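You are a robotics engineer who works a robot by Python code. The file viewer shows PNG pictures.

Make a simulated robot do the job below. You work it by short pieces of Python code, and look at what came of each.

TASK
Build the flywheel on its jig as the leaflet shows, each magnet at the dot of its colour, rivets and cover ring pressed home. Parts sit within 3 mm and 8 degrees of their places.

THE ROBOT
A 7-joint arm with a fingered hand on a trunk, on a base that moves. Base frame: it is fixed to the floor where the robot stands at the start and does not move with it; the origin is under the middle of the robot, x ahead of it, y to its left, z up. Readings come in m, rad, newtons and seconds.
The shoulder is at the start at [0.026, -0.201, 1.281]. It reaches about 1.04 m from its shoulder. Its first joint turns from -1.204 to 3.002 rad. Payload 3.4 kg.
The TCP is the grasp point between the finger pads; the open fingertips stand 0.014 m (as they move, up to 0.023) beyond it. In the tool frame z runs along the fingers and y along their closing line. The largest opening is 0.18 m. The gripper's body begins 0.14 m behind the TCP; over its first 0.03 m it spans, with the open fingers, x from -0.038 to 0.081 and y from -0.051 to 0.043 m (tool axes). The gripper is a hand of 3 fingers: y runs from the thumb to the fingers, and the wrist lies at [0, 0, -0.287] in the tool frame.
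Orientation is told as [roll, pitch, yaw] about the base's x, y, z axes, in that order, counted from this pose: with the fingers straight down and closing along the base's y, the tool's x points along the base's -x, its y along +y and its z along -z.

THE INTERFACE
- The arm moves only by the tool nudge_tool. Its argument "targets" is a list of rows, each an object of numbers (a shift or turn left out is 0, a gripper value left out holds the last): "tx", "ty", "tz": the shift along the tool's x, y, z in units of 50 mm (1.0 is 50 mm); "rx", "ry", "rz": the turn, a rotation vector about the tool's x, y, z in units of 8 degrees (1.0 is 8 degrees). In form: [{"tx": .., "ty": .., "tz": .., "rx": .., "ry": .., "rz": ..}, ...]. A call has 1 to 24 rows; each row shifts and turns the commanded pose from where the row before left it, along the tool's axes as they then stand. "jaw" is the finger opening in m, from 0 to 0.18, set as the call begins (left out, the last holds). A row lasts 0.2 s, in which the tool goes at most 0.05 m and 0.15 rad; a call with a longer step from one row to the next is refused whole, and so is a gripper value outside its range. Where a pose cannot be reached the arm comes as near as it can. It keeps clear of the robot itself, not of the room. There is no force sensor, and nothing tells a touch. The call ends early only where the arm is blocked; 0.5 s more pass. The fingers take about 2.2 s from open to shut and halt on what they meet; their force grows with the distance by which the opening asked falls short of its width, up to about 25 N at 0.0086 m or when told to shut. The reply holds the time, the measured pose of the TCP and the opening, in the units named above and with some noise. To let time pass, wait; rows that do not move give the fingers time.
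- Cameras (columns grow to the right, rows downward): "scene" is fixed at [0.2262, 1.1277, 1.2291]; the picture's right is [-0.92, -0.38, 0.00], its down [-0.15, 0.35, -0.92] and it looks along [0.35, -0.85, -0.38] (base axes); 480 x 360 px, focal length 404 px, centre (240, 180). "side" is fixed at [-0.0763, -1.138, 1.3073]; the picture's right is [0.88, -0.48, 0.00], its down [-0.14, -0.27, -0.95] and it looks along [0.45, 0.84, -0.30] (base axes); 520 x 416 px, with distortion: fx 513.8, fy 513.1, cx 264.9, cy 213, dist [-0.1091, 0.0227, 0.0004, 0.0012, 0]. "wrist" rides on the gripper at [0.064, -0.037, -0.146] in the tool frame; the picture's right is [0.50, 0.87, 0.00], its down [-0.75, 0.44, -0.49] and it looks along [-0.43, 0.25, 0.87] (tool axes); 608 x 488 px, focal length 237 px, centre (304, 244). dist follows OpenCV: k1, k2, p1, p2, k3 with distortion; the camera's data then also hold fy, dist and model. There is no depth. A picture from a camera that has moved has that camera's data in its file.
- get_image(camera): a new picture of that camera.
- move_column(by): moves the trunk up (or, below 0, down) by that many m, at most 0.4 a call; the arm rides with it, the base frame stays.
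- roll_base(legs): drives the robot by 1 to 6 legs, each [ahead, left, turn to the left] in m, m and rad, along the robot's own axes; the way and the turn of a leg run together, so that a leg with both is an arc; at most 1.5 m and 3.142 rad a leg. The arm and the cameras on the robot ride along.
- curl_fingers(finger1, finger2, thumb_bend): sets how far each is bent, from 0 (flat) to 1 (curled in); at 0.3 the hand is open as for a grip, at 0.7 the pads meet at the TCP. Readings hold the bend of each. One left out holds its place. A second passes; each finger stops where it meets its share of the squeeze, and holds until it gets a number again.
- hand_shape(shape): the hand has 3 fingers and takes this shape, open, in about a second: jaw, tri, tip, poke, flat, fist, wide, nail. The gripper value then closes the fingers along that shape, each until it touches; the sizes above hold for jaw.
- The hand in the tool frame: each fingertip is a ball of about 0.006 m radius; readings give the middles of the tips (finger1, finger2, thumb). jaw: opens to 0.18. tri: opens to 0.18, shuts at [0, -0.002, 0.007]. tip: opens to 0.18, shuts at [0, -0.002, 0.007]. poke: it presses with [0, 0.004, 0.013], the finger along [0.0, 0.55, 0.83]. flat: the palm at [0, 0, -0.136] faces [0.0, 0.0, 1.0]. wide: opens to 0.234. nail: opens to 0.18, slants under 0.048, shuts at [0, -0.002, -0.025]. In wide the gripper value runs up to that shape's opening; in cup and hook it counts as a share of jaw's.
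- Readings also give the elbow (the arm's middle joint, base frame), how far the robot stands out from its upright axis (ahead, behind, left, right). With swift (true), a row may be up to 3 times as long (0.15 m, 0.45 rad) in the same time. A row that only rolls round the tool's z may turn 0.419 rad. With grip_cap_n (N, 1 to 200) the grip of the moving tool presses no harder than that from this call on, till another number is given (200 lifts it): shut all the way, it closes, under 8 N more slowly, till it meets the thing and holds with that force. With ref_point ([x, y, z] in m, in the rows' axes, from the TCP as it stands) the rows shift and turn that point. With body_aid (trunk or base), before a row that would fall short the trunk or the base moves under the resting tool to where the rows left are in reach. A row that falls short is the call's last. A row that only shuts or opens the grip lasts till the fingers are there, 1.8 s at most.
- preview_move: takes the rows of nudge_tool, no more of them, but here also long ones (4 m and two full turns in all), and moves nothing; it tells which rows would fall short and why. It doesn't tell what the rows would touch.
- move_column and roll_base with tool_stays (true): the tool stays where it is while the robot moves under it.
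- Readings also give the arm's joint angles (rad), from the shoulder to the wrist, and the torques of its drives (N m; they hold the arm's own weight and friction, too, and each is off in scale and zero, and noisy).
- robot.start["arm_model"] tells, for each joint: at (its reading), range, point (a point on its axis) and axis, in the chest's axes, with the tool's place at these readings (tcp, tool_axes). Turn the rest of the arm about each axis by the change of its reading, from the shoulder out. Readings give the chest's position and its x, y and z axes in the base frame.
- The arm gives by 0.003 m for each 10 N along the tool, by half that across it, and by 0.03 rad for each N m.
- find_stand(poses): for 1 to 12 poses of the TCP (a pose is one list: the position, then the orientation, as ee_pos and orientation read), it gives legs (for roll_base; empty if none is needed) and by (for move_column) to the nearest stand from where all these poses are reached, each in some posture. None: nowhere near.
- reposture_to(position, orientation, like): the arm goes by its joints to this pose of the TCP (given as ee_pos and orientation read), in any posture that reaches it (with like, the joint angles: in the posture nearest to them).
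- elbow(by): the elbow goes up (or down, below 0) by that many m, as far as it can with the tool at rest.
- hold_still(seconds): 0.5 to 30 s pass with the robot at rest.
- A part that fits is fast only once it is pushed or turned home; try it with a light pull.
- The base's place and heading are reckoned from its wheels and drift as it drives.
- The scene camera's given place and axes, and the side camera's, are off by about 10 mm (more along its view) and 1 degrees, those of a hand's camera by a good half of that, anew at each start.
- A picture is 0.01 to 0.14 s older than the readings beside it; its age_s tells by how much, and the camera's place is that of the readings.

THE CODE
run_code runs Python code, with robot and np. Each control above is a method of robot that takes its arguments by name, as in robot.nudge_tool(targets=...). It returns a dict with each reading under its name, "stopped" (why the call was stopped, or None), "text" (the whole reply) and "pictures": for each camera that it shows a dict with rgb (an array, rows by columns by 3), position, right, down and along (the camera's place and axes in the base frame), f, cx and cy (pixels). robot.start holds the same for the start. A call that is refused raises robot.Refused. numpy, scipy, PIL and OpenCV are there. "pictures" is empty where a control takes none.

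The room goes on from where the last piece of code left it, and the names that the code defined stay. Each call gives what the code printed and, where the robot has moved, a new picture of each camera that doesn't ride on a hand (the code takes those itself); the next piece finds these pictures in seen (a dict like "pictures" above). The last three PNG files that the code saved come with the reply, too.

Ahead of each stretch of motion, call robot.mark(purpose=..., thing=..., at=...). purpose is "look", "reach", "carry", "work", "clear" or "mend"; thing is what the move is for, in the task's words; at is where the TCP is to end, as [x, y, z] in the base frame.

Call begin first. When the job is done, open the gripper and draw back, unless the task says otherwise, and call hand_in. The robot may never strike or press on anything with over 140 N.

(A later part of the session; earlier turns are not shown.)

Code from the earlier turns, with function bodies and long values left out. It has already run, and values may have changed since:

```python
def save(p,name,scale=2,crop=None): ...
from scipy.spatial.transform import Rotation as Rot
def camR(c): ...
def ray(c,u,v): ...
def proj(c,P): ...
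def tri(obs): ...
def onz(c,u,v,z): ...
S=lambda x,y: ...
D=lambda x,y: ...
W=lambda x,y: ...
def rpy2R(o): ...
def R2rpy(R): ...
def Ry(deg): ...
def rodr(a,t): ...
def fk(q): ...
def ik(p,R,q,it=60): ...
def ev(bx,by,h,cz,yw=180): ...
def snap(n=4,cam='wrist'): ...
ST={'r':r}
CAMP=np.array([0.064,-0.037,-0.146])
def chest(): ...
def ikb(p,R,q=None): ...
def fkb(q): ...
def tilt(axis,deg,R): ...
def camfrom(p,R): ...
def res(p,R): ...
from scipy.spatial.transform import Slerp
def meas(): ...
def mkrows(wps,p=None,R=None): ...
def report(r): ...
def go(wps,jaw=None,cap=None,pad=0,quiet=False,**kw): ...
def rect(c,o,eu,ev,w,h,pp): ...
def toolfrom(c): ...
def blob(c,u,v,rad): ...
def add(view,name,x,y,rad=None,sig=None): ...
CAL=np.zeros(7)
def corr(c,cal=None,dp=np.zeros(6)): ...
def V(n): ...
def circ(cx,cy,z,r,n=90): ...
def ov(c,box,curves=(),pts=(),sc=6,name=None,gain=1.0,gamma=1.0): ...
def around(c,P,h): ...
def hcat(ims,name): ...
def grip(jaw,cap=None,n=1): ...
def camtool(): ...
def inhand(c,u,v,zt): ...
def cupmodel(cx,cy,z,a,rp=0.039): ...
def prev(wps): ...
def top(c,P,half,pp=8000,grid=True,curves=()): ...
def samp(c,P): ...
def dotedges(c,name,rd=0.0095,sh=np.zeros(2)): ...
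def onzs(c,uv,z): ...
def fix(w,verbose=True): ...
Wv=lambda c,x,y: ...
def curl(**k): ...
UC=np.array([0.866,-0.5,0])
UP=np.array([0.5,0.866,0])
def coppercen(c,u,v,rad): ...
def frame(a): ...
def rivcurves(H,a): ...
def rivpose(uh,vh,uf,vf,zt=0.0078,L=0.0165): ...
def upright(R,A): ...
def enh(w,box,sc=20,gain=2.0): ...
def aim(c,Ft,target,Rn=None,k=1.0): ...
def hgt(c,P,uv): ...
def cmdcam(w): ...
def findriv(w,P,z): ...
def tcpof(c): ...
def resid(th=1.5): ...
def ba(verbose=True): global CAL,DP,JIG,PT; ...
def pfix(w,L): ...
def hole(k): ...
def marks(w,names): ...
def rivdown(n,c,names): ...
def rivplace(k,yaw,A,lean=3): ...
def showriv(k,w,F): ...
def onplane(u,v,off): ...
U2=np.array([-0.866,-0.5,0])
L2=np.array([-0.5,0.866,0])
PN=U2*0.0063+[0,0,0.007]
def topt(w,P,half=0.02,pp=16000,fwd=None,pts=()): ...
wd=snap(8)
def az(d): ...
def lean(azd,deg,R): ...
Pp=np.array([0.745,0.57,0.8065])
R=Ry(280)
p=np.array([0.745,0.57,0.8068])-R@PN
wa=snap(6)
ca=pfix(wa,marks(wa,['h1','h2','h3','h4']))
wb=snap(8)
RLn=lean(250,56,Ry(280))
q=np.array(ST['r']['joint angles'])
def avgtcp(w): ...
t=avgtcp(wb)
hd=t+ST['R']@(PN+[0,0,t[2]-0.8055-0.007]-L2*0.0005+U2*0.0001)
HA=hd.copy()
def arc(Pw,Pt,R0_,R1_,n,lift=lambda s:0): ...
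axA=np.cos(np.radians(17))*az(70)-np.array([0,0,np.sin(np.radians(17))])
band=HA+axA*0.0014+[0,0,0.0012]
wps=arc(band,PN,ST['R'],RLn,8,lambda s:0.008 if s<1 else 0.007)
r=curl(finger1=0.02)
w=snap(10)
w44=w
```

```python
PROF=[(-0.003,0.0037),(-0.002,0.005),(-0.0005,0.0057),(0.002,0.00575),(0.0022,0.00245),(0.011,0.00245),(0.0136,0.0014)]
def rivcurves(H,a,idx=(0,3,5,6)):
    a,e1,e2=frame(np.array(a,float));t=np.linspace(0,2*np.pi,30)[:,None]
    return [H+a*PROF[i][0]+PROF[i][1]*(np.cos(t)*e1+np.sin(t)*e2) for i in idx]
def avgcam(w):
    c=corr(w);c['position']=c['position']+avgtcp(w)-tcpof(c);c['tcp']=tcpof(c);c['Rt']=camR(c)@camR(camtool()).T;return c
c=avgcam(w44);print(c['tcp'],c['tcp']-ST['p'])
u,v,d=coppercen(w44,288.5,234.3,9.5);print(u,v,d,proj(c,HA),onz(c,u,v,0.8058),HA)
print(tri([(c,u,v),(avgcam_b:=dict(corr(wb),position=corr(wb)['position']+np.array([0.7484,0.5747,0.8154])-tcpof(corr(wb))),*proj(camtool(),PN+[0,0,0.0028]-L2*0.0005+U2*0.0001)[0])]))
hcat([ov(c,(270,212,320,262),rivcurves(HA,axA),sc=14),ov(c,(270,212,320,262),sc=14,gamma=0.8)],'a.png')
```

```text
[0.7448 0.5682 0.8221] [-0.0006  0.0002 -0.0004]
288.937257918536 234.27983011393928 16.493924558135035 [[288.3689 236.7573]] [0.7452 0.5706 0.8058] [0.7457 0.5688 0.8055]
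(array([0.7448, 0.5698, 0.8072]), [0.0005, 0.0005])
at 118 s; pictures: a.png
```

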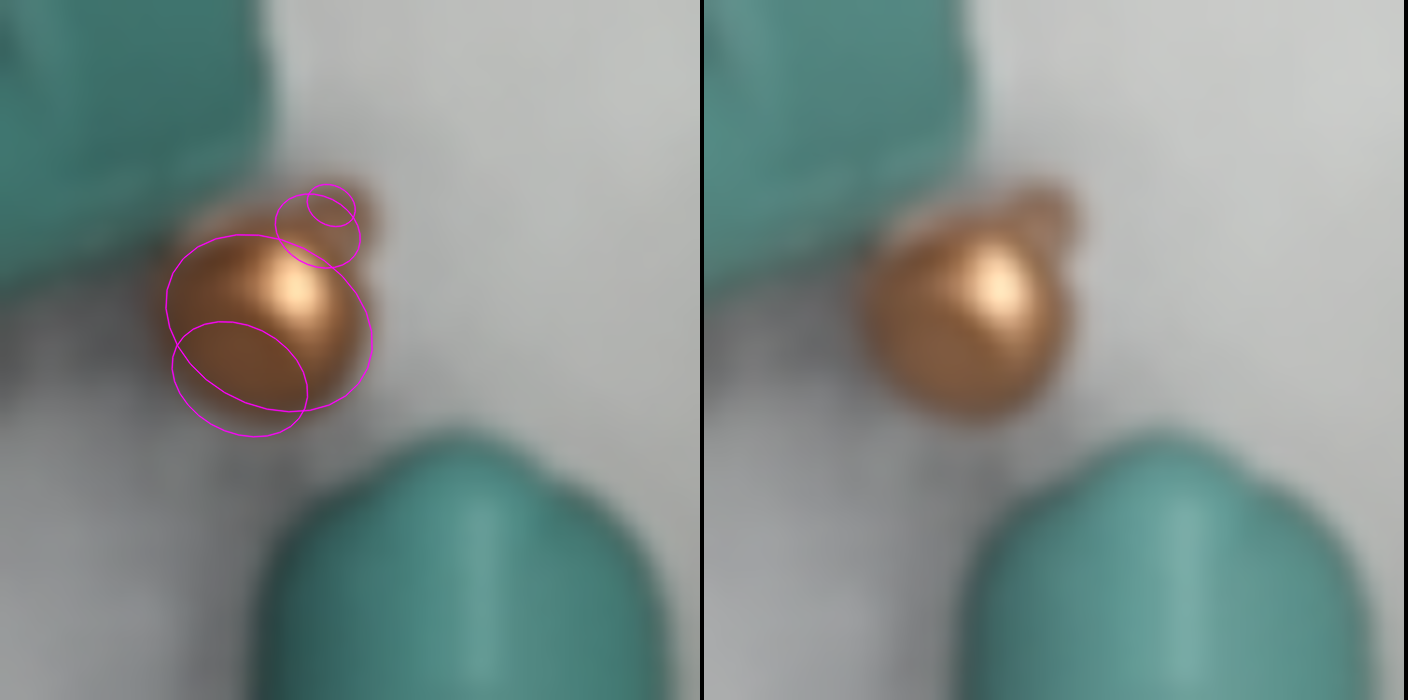

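```python
HA=np.array([0.7452,0.5700,0.8060]);off=c['tcp']-ST['p']
r=curl(finger2=0.662,thumb_bend=0.662)
PN2=U2*0.0065+[0,0,0.007]
tg=HA+axA*0.0015;tg[2]=0.8073
p=tg-RLn@PN2-off
r=go([(p,None,0.003)]);print(r['fingertips'])
w=snap(12);c=avgcam(w);w45=w;c45=c;print(c['tcp'],c['tcp']-ST['p'])
u,v,d=coppercen(w,*proj(c,HA)[0],9);Hm=onz(c,u,v,0.8060);print(u,v,d,Hm)
T=np.array(r['fingertips'])@c['Rt'].T+c['tcp'];print(T)
for t in T[1:]:print('ball in rivet frame (axial, lateral, up) mm',np.array([(t-Hm)@axA,(t-Hm)@az(160),(t-Hm)@np.cross(axA,az(160))])*1000)
hcat([ov(c,(272,208,322,258),rivcurves(Hm,axA),pts=T,sc=14),ov(c,(272,208,322,258),sc=14,gamma=0.8)],'a.png')
```

```text
t 119.0 pos [0.744  0.568  0.8229] err mm [-1.4  0.1  0.5] rot err deg [ 0.11 -0.08 -0.04] w 0.0947 q [ 0.7   0.87 -1.04  1.44 -1.97  0.34 -2.23] stopped None
tips [[0.0867, 0.0502, 0.0015], [-0.0124, 0.0067, 0.0068], [0.0002, -0.0158, 0.0063]] [0.27, 0.66, 0.65]
t 120.0 pos [0.7436 0.5667 0.8173] err mm [-2.  -2.4  0.3] rot err deg [ 0.11 -0.08  0.01] w 0.112 q [ 0.7   0.86 -1.04  1.43 -1.96  0.33 -2.24] stopped None
[[0.103, 0.0581, -0.0046], [-0.0137, 0.008, 0.0065], [-0.0002, -0.0155, 0.0073]]
[0.7442 0.5679 0.8172] [-0.0014 -0.0012  0.0002]
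293.53764870346555 234.67103187144386 16.420876293147824 [0.7448 0.5696 0.806 ]
[[0.7643 0.6264 0.918 ]
 [0.7575 0.5642 0.807 ]
 [0.7322 0.574  0.8065]]
ball in rivet frame (axial, lateral, up) mm [ -1.026  -13.7149   0.7335]
ball in rivet frame (axial, lateral, up) mm [-0.2873 13.3819  0.4542]
at 120 s; pictures: scene, side, a.png
```

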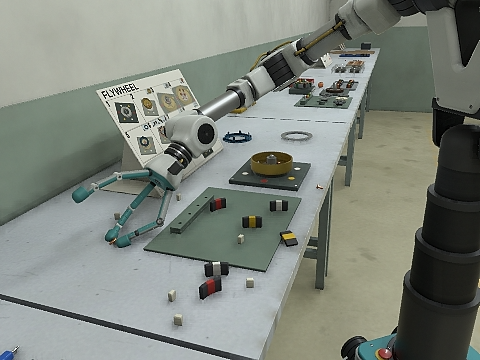

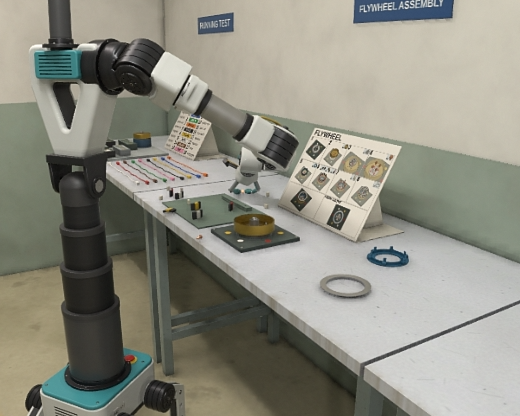

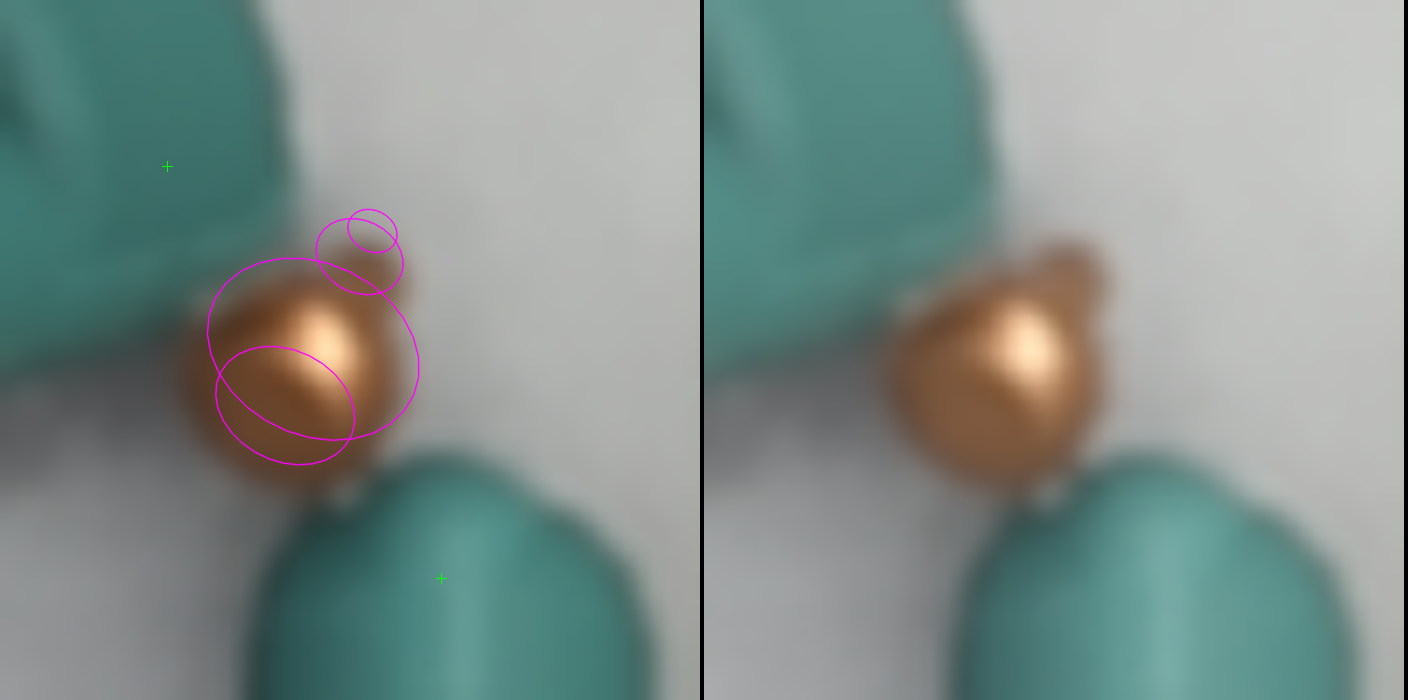

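```python
r=go([(ST['p']+az(70)*0.0008+[0,0,-0.0008],None)])
wa=snap(8);print(avgtcp(wa))
r=curl(finger2=0.687,thumb_bend=0.687)
wb=snap(8)
r=go([(ST['p']+[0,0,0.008],None,0.004)]);print(r['fingertips'])
wc=snap(10)
hcat([ov(x,(280,213,316,255),sc=13,gamma=0.8) for x in(wa,wb,wc)],'a.png')
```

```text
t 120.8 pos [0.7447 0.568  0.8164] err mm [-1.2 -1.8  0.2] rot err deg [ 0.11 -0.08  0.01] w 0.1224 q [ 0.7   0.86 -1.04  1.42 -1.96  0.33 -2.24] stopped None
[0.7459 0.5692 0.8157]
t 122.2 pos [0.7448 0.5681 0.8161] err mm [-1.1 -1.7 -0.1] rot err deg [ 0.13 -0.12 -0.03] w 0.1292 q [ 0.7   0.86 -1.04  1.42 -1.96  0.33 -2.24] stopped None
tips [[0.118, 0.0681, -0.0126], [-0.0096, 0.0052, 0.0071], [0.0001, -0.012, 0.0065]] [0.02, 0.68, 0.67]
t 123.3 pos [0.7447 0.5698 0.8244] err mm [-1.2 -0.   0.2] rot err deg [ 0.04 -0.07 -0.  ] w 0.1293 q [ 0.71  0.87 -1.03  1.44 -1.97  0.35 -2.22] stopped None
[[0.118, 0.0681, -0.0126], [-0.0112, 0.0039, 0.0067], [-0.0006, -0.0143, 0.0075]]
at 123 s; pictures: scene, side, a.png
```

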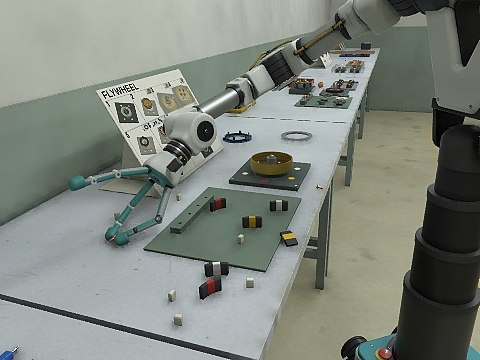

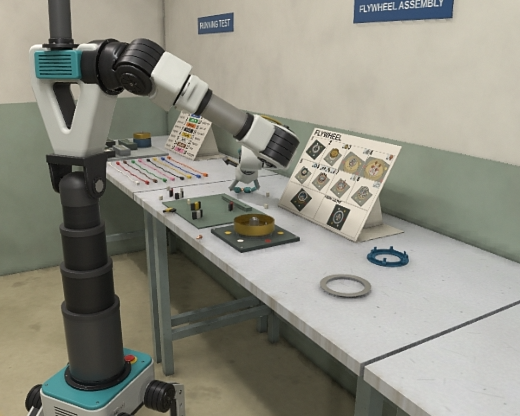

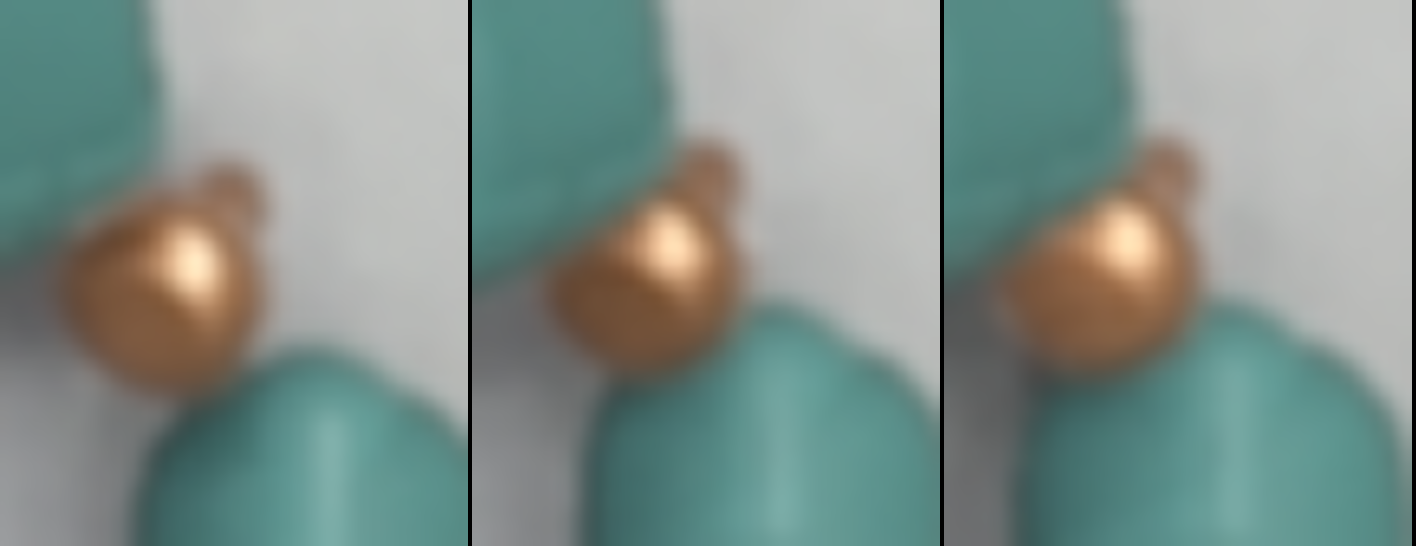

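```python
r=curl(finger2=0.695)
wd=snap(12)
hcat([ov(x,(280,213,316,255),sc=16,gamma=0.8) for x in(wc,wd)],'a.png')
```

```text
t 124.7 pos [0.7447 0.5699 0.8243] err mm [-1.2  0.1  0.1] rot err deg [ 0.04 -0.07 -0.  ] w 0.1294 q [ 0.71  0.87 -1.03  1.44 -1.97  0.35 -2.22] stopped None
tips [[0.118, 0.0681, -0.0126], [-0.0115, 0.0027, 0.0076], [-0.0006, -0.0143, 0.0075]] [0.02, 0.68, 0.67]
at 125 s; pictures: scene, side, a.png
```

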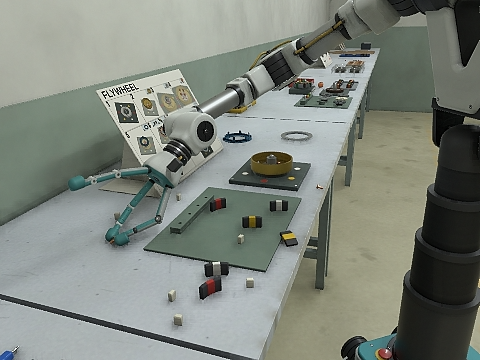

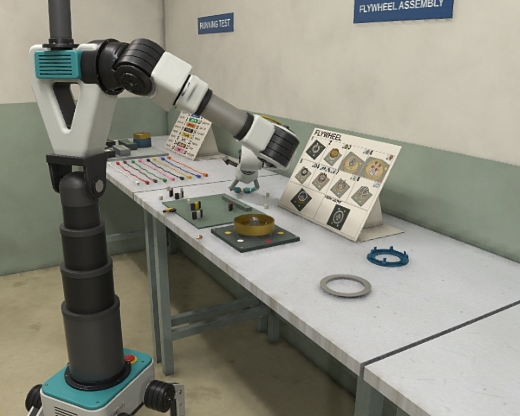

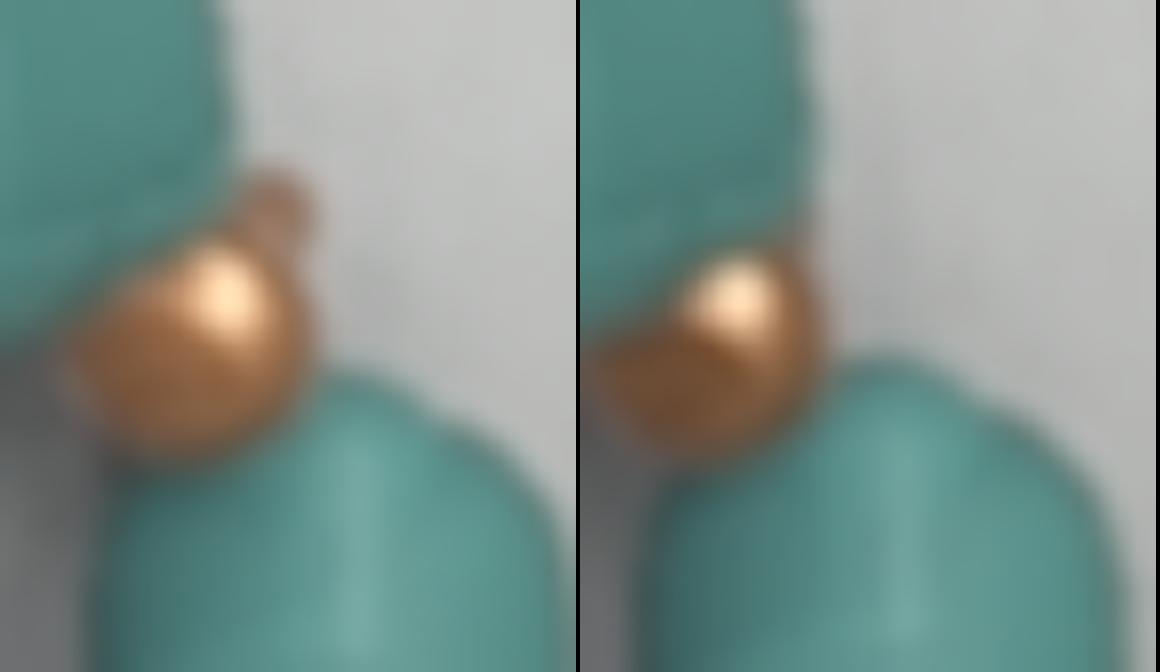

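```python
r=robot.hold_still(seconds=2.0);ST['r']=r;print(r['fingertips'],r['clock'])
we=snap(12)
hcat([ov(x,(272,213,312,255),sc=16,gamma=0.8) for x in(wd,we)],'a.png')
```

```text
[[0.118, 0.0681, -0.0126], [-0.0081, 0.0061, 0.0072], [-0.0003, -0.0116, 0.0071]] 126.7
at 127 s; pictures: scene, side, a.png
```

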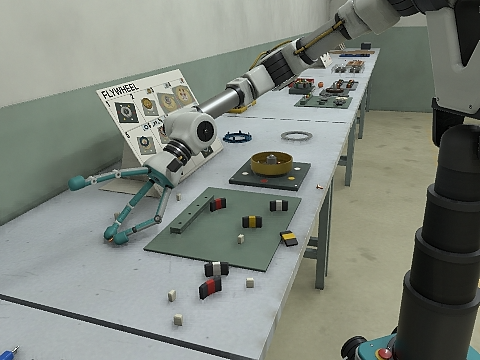

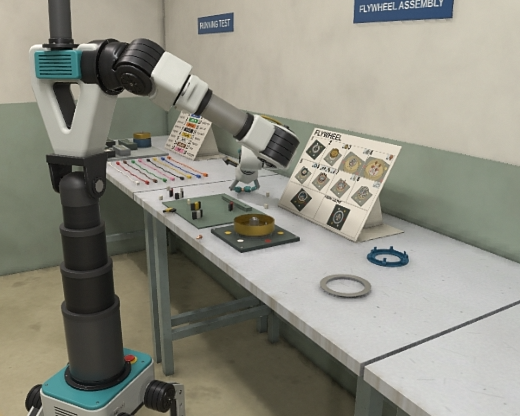

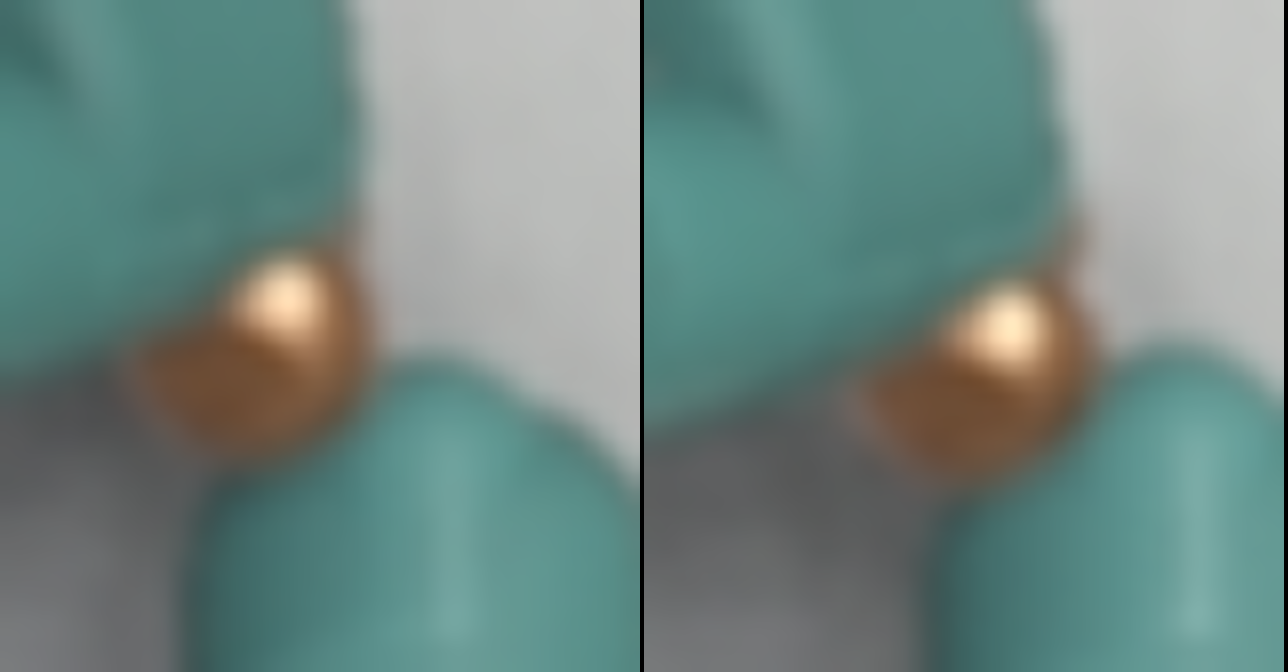

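```python
import inspect
w=snap(8);wf=w
hcat([enh(w,(270,200,330,270),sc=12,gain=1.4),enh(w,(204,144,404,344),sc=4,gain=1.2)],'a.png')
save(w,'b.png') if 'save' in globals() else None
s=snap(2,'scene');save(s,'c.png')
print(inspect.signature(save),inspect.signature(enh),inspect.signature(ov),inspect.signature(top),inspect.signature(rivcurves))
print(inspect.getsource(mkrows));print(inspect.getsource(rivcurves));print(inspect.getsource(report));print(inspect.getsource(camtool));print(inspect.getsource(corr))
print(UC,UP,U2,L2,PN,PN2,CAL)
```

```text
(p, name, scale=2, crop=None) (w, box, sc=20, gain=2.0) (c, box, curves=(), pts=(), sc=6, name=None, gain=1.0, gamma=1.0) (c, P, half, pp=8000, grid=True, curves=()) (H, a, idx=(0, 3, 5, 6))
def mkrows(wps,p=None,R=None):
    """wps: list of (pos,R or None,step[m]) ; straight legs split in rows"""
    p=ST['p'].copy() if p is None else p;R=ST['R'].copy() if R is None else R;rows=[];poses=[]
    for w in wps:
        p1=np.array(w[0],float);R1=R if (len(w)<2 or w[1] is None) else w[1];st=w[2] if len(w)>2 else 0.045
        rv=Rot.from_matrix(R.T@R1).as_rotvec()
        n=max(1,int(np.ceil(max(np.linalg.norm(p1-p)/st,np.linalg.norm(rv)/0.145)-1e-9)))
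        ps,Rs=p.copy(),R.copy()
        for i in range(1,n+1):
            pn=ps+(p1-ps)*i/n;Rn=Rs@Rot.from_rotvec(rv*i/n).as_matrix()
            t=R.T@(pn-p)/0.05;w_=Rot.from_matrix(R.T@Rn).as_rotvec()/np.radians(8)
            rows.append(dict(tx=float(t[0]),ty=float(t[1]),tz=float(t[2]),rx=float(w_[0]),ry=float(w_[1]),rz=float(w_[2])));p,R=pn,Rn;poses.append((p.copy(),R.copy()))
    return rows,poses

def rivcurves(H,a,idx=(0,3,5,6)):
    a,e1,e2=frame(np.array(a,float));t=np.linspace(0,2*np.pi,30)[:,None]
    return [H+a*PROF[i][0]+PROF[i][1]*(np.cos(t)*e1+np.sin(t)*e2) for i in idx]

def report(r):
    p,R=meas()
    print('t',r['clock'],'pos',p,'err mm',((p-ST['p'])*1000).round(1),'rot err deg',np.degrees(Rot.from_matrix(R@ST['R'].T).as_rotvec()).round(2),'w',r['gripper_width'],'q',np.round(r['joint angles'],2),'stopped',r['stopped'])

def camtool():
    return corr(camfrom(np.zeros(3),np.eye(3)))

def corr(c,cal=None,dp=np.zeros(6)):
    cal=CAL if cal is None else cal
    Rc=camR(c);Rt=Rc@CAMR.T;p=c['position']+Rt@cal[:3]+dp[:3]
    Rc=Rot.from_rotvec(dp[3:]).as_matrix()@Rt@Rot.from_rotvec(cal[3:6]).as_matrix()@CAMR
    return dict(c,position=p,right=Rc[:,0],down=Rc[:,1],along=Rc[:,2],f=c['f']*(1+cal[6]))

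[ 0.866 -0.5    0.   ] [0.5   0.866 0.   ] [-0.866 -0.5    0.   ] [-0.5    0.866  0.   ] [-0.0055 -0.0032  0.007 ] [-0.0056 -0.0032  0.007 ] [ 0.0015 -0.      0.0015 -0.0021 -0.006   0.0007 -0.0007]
at 127 s; pictures: a.png, b.png, c.png
```

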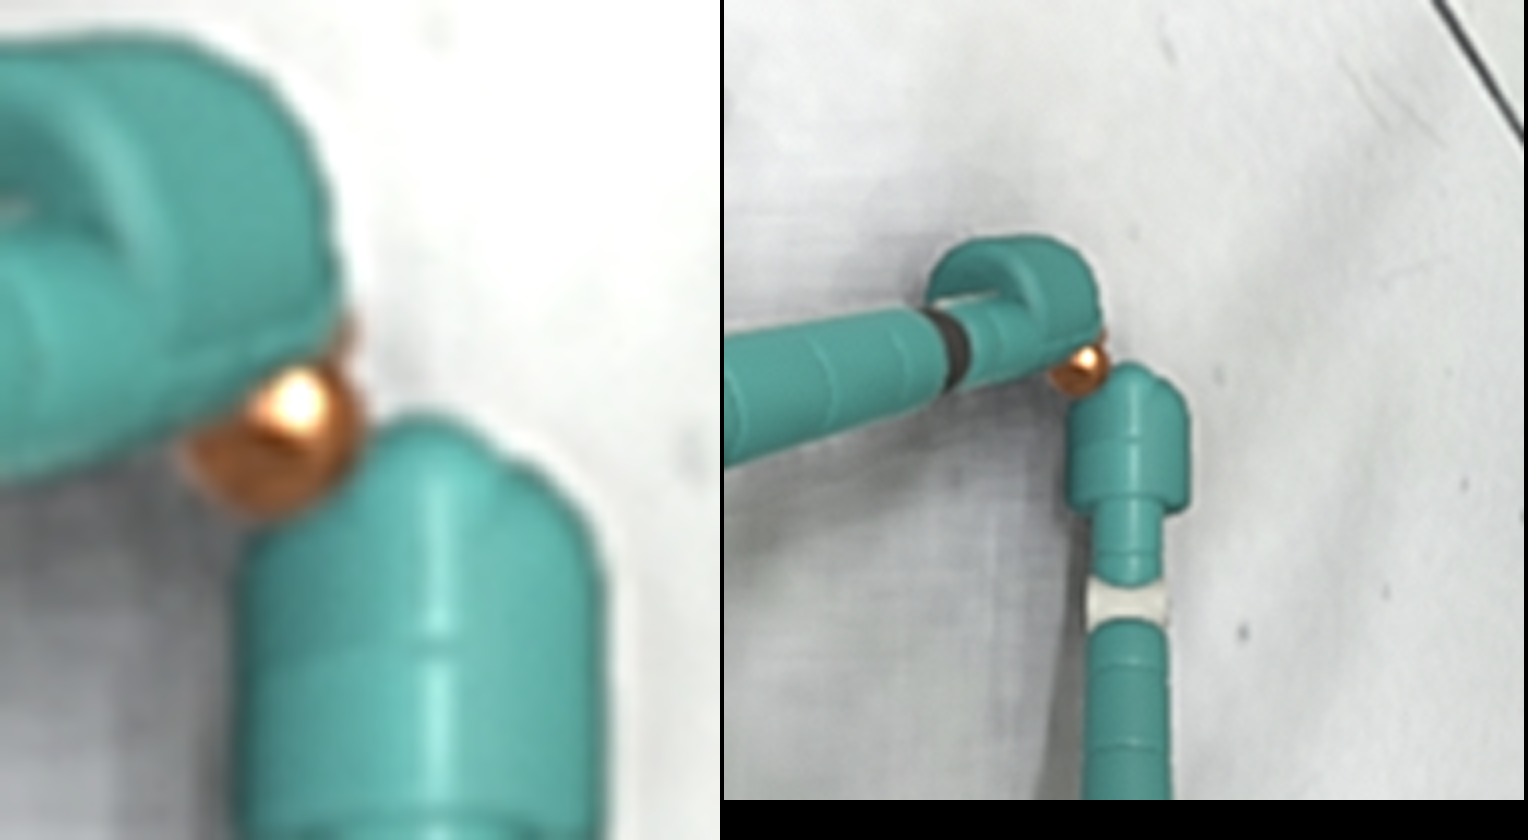

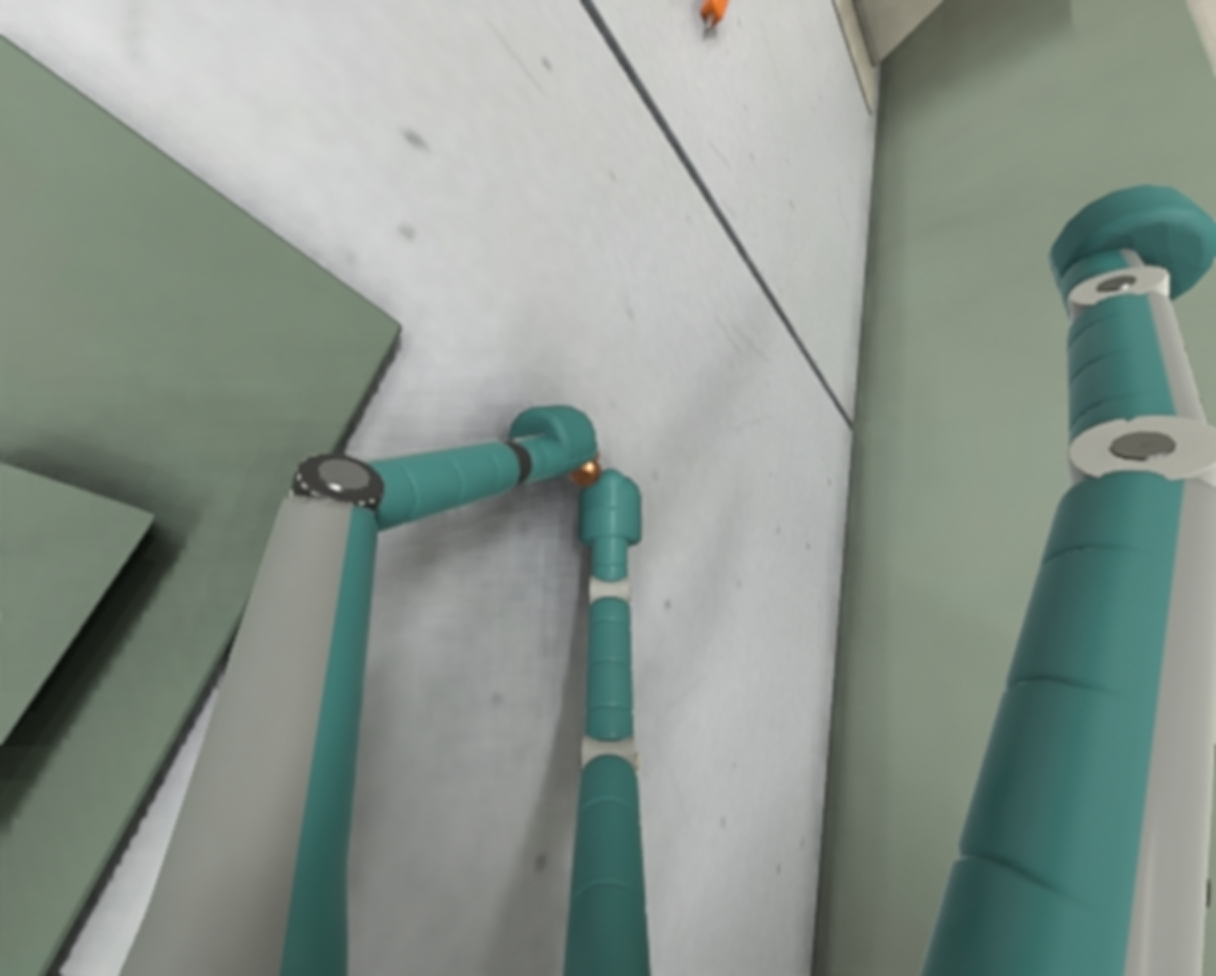

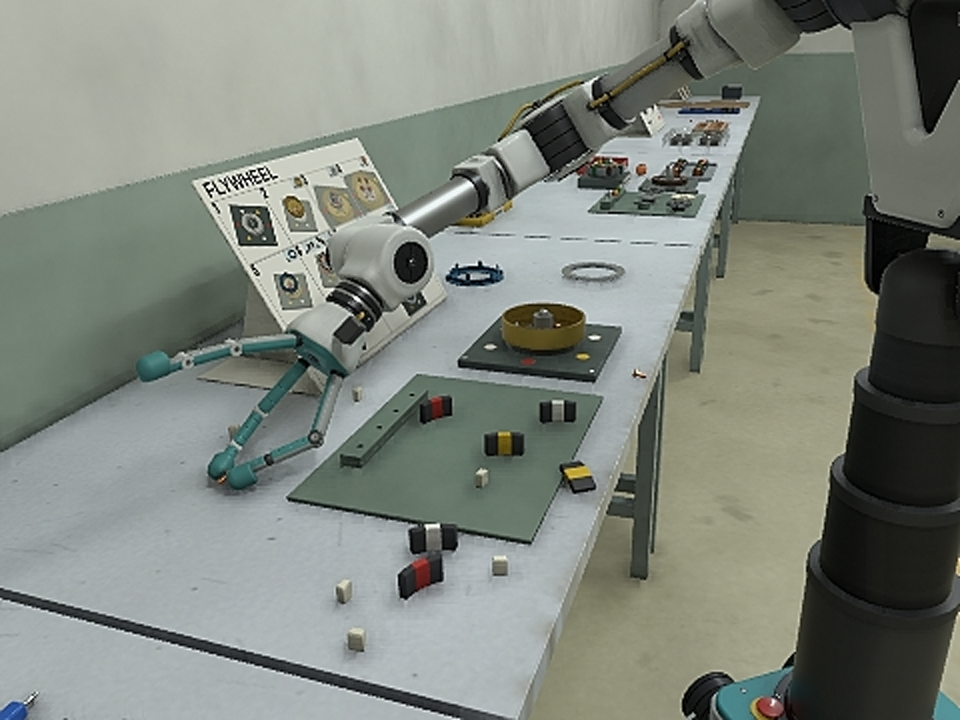

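```python
r=robot.hold_still(seconds=3);ST['r']=r;report(r);print(r['fingertips'],r['bend'])
wg=snap(8)
hcat([enh(we,(272,212,318,256),sc=14,gain=1.4),enh(wg,(272,212,318,256),sc=14,gain=1.4)],'a.png')
```

```text
t 129.7 pos [0.7447 0.5699 0.8243] err mm [-1.2  0.1  0.1] rot err deg [ 0.04 -0.07 -0.  ] w 0.1279 q [ 0.71  0.87 -1.03  1.44 -1.97  0.35 -2.22] stopped None
[[0.118, 0.0681, -0.0126], [-0.0081, 0.0061, 0.0072], [-0.0003, -0.0116, 0.0071]] [0.02, 0.68, 0.67]
at 130 s; pictures: scene, side, a.png
```

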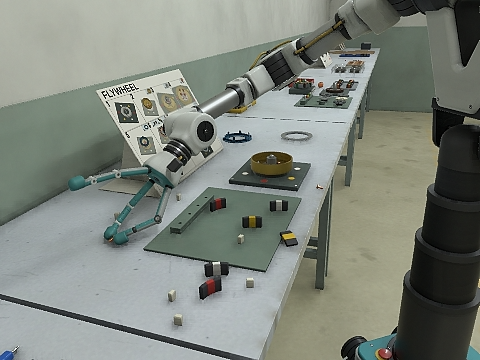

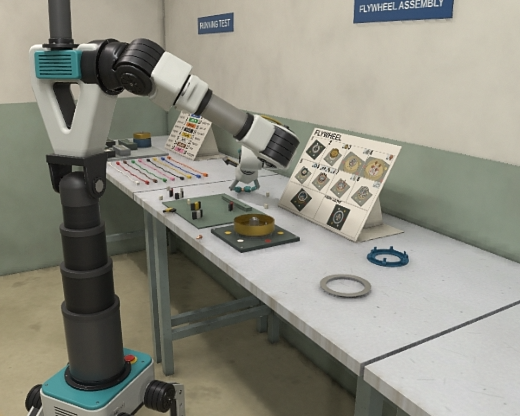

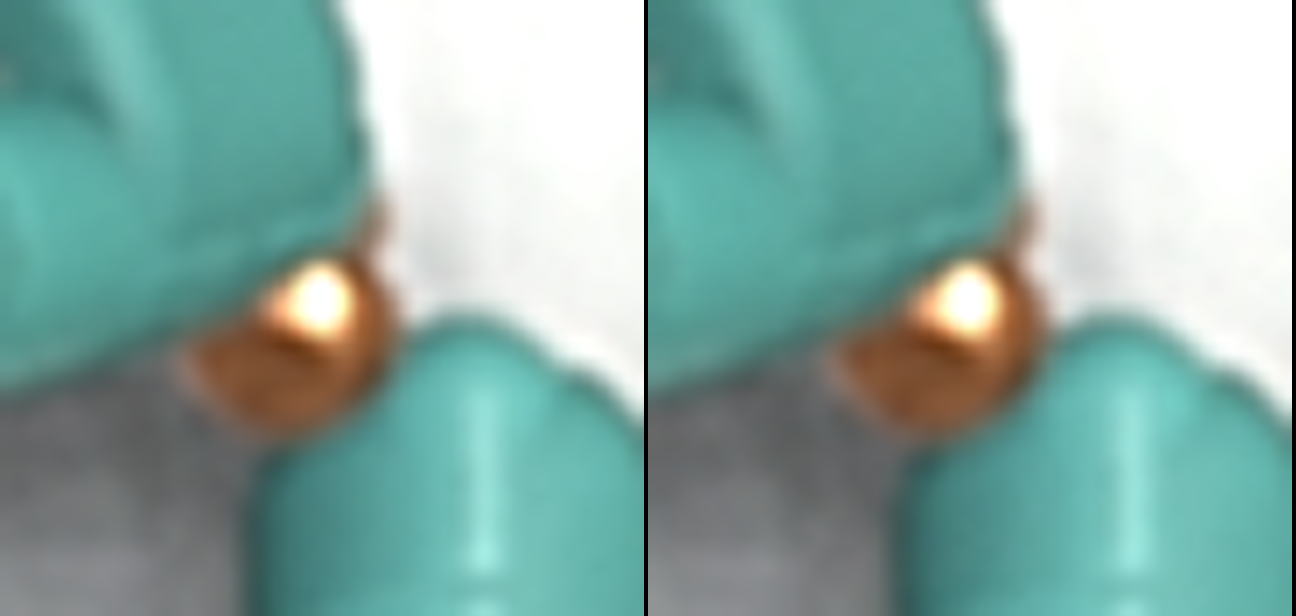

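```python
ct=dict(camtool(),rgb=wg['rgb'])
print(PROF)
ims=[]
for (uf,vf) in [(296.5,226),(298,227.5)]:
    H,F,A=rivpose(292.5,235.5,uf,vf,zt=0.007,L=0.0132)
    print(H*1000,F*1000,A,np.degrees(np.arccos(A[2])))
    ims.append(ov(ct,(272,212,318,256),rivcurves(H,A),sc=12,gain=1.4))
A0=np.cos(np.radians(17))*np.array([0,0,1.])-np.sin(np.radians(17))*U2
print('pred',A0,proj(ct,H+A0*0.0132))
ims.append(ov(ct,(272,212,318,256),rivcurves(H,A0),sc=12,gain=1.4))
hcat(ims,'a.png')
```

```text
[(-0.003, 0.0037), (-0.002, 0.005), (-0.0005, 0.0057), (0.002, 0.00575), (0.0022, 0.00245), (0.011, 0.00245), (0.0136, 0.0014)]
[-7.7927 -4.5846  7.    ] [-5.2835 -3.1104 19.8752] [0.1901 0.1117 0.9754] 12.73673044589915
[-7.7927 -4.5846  7.    ] [-5.7322 -1.5378 19.6772] [0.1561 0.2308 0.9604] 16.179570375338375
pred [0.2532 0.1462 0.9563] [[297.5328 225.5104]]
at 130 s; pictures: a.png
```

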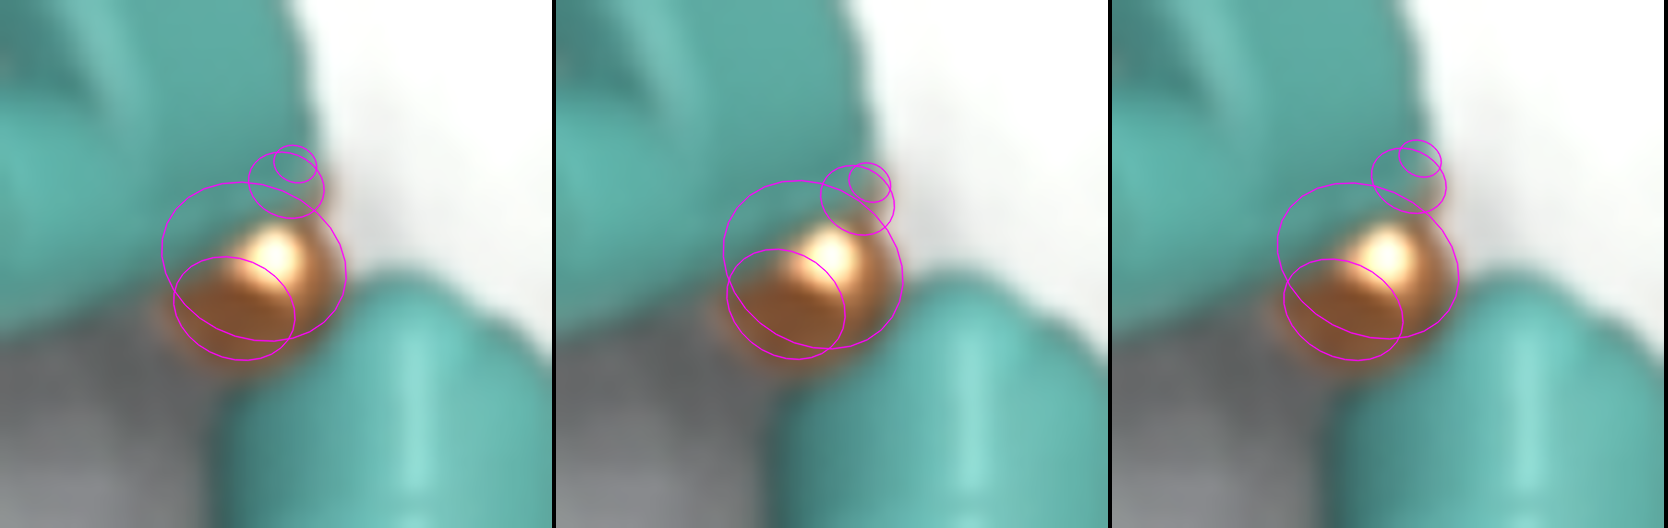

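```python
H=onz(camtool(),292.2,236.0,0.007);A=np.array([0.245,0.155,0.957]);A/=np.linalg.norm(A);F=H+A*0.0132
print(H*1000,F*1000,proj(ct,F))
RP=lean(47,13.5,Ry(257));print('axis',RP@A)
tips=np.array(ST['r']['fingertips'])
pin=hole(0)+[0,0,-0.005]-RP@F
print('hole',hole(0),'tcp',pin)
for t in tips:
    q=pin+RP@t;print(q,np.linalg.norm(q[:2]-JIG[:2]))
ph=hole(0)+[0,0,0.006]-RP@F
sl=Slerp([0,1],Rot.from_matrix([ST['R'],RP]))
from scipy.interpolate import CubicSpline
K=np.array([ST['p'],[0.738,0.55,0.855],[0.70,0.43,0.888],[0.63,0.25,0.902],ph+[0.004,0.014,0.036],ph+[0,0,0.012],ph])
tk=np.array([0,2.5,7,12.5,17,19.5,22])
cs=CubicSpline(tk,K,bc_type='natural')
ss=lambda x:np.clip(x,0,1)**2*(3-2*np.clip(x,0,1))
wps=[(cs(i),sl(ss(i/17)).as_matrix(),0.05) for i in range(1,23)]
for p,R,_ in wps: print(p.round(3),(p+R@tips[0]).round(3),(p+R@F).round(3))
print(len(mkrows(wps)[0]));print(prev(wps))
```

```text
[-8.259  -4.5769  7.    ] [-5.0248 -2.5308 19.633 ] [[297.3082 226.1679]]
axis [ 0.0483  0.0346 -0.9982]
hole [0.5708 0.1282 0.8325] tcp [0.5775 0.1357 0.8453]
[0.6698 0.2348 0.8257] 0.1664654938151046
[0.5805 0.1253 0.8392] 0.027170332021302646
[0.5651 0.1369 0.8398] 0.02549022904206457
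[0.743 0.565 0.837] [0.767 0.628 0.956] [0.748 0.577 0.821]
[0.74  0.556 0.849] [0.766 0.622 0.966] [0.745 0.568 0.833]
[0.735 0.542 0.86 ] [0.766 0.613 0.973] [0.74  0.553 0.843]
[0.729 0.52  0.869] [0.765 0.597 0.976] [0.732 0.53  0.852]
[0.72  0.494 0.877] [0.763 0.577 0.977] [0.724 0.502 0.858]
[0.711 0.463 0.883] [0.76  0.553 0.974] [0.713 0.469 0.864]
[0.7   0.43  0.888] [0.757 0.526 0.968] [0.702 0.435 0.868]
[0.688 0.396 0.892] [0.752 0.497 0.96 ] [0.689 0.399 0.872]
[0.676 0.363 0.895] [0.747 0.467 0.95 ] [0.676 0.364 0.875]
[0.663 0.329 0.898] [0.74  0.435 0.939] [0.662 0.329 0.878]
[0.65  0.297 0.9  ] [0.731 0.403 0.927] [0.648 0.294 0.88 ]
[0.637 0.265 0.901] [0.722 0.371 0.916] [0.633 0.261 0.882]
[0.623 0.235 0.903] [0.711 0.34  0.906] [0.619 0.23  0.883]
[0.61  0.208 0.903] [0.7   0.311 0.897] [0.605 0.202 0.884]
[0.598 0.184 0.902] [0.689 0.285 0.889] [0.592 0.177 0.884]
[0.588 0.164 0.899] [0.68  0.264 0.881] [0.582 0.157 0.881]
[0.581 0.15  0.892] [0.674 0.249 0.873] [0.575 0.142 0.874]
[0.578 0.141 0.883] [0.671 0.24  0.863] [0.572 0.133 0.865]
[0.577 0.137 0.873] [0.67  0.236 0.853] [0.571 0.129 0.855]
[0.577 0.135 0.865] [0.67  0.234 0.845] [0.571 0.128 0.847]
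[0.577 0.135 0.86 ] [0.67  0.234 0.84 ] [0.571 0.128 0.842]
[0.577 0.136 0.856] [0.67  0.235 0.837] [0.571 0.128 0.838]
22
every row is in reach
fingertips at the last pose, as now bent (base frame): [[0.669, 0.234, 0.837], [0.58, 0.124, 0.85], [0.565, 0.136, 0.85]]
at 130 s; pictures: scene, side
```

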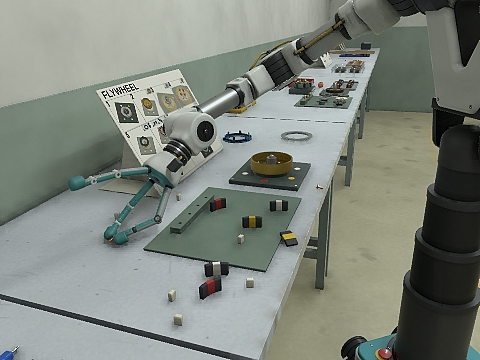

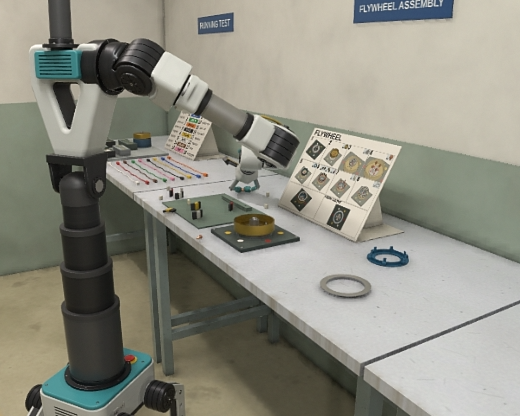

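```python
robot.mark(purpose='carry',thing='rivet',at=[float(x) for x in pin])
r=go(wps,pad=1);print(r['fingertips'],r['bend'])
wh=snap(8);c=fix(wh)
print('foot-hole',(c['tcp']+c['Rt']@F-hole(0))*1000)
cur=[circ(*hole(j),0.0028,20) for j in range(4)]
hcat([enh(wh,(272,212,318,256),sc=14,gain=1.4),ov(c,(250,180,350,280),cur,pts=[c['tcp']+c['Rt']@F],sc=8,gamma=0.7)],'a.png')
save(wh,'b.png')
```

```text
t 135.1 pos [0.5769 0.1343 0.8557] err mm [-0.6 -1.4 -0.6] rot err deg [-0.02  0.03 -0.21] w 0.1278 q [ 0.74  1.46 -1.07  1.98 -1.7   1.51 -1.71] stopped None
[[0.118, 0.0681, -0.0126], [-0.0066, 0.0043, 0.0065], [-0.0003, -0.0116, 0.0071]] [0.02, 0.69, 0.68]
fix {'dYf': 21, 'dWf': 48, 'dR1': 48, 'dYn': 48} dp [-0.5  0.6  0.6  0.8  1.  -0.5] rd 0.0088 rms 0.17 tcp [0.5771 0.1352 0.8554]
foot-hole [-0.4221 -0.522   5.0904]
at 135 s; pictures: scene, side, a.png, b.png
```

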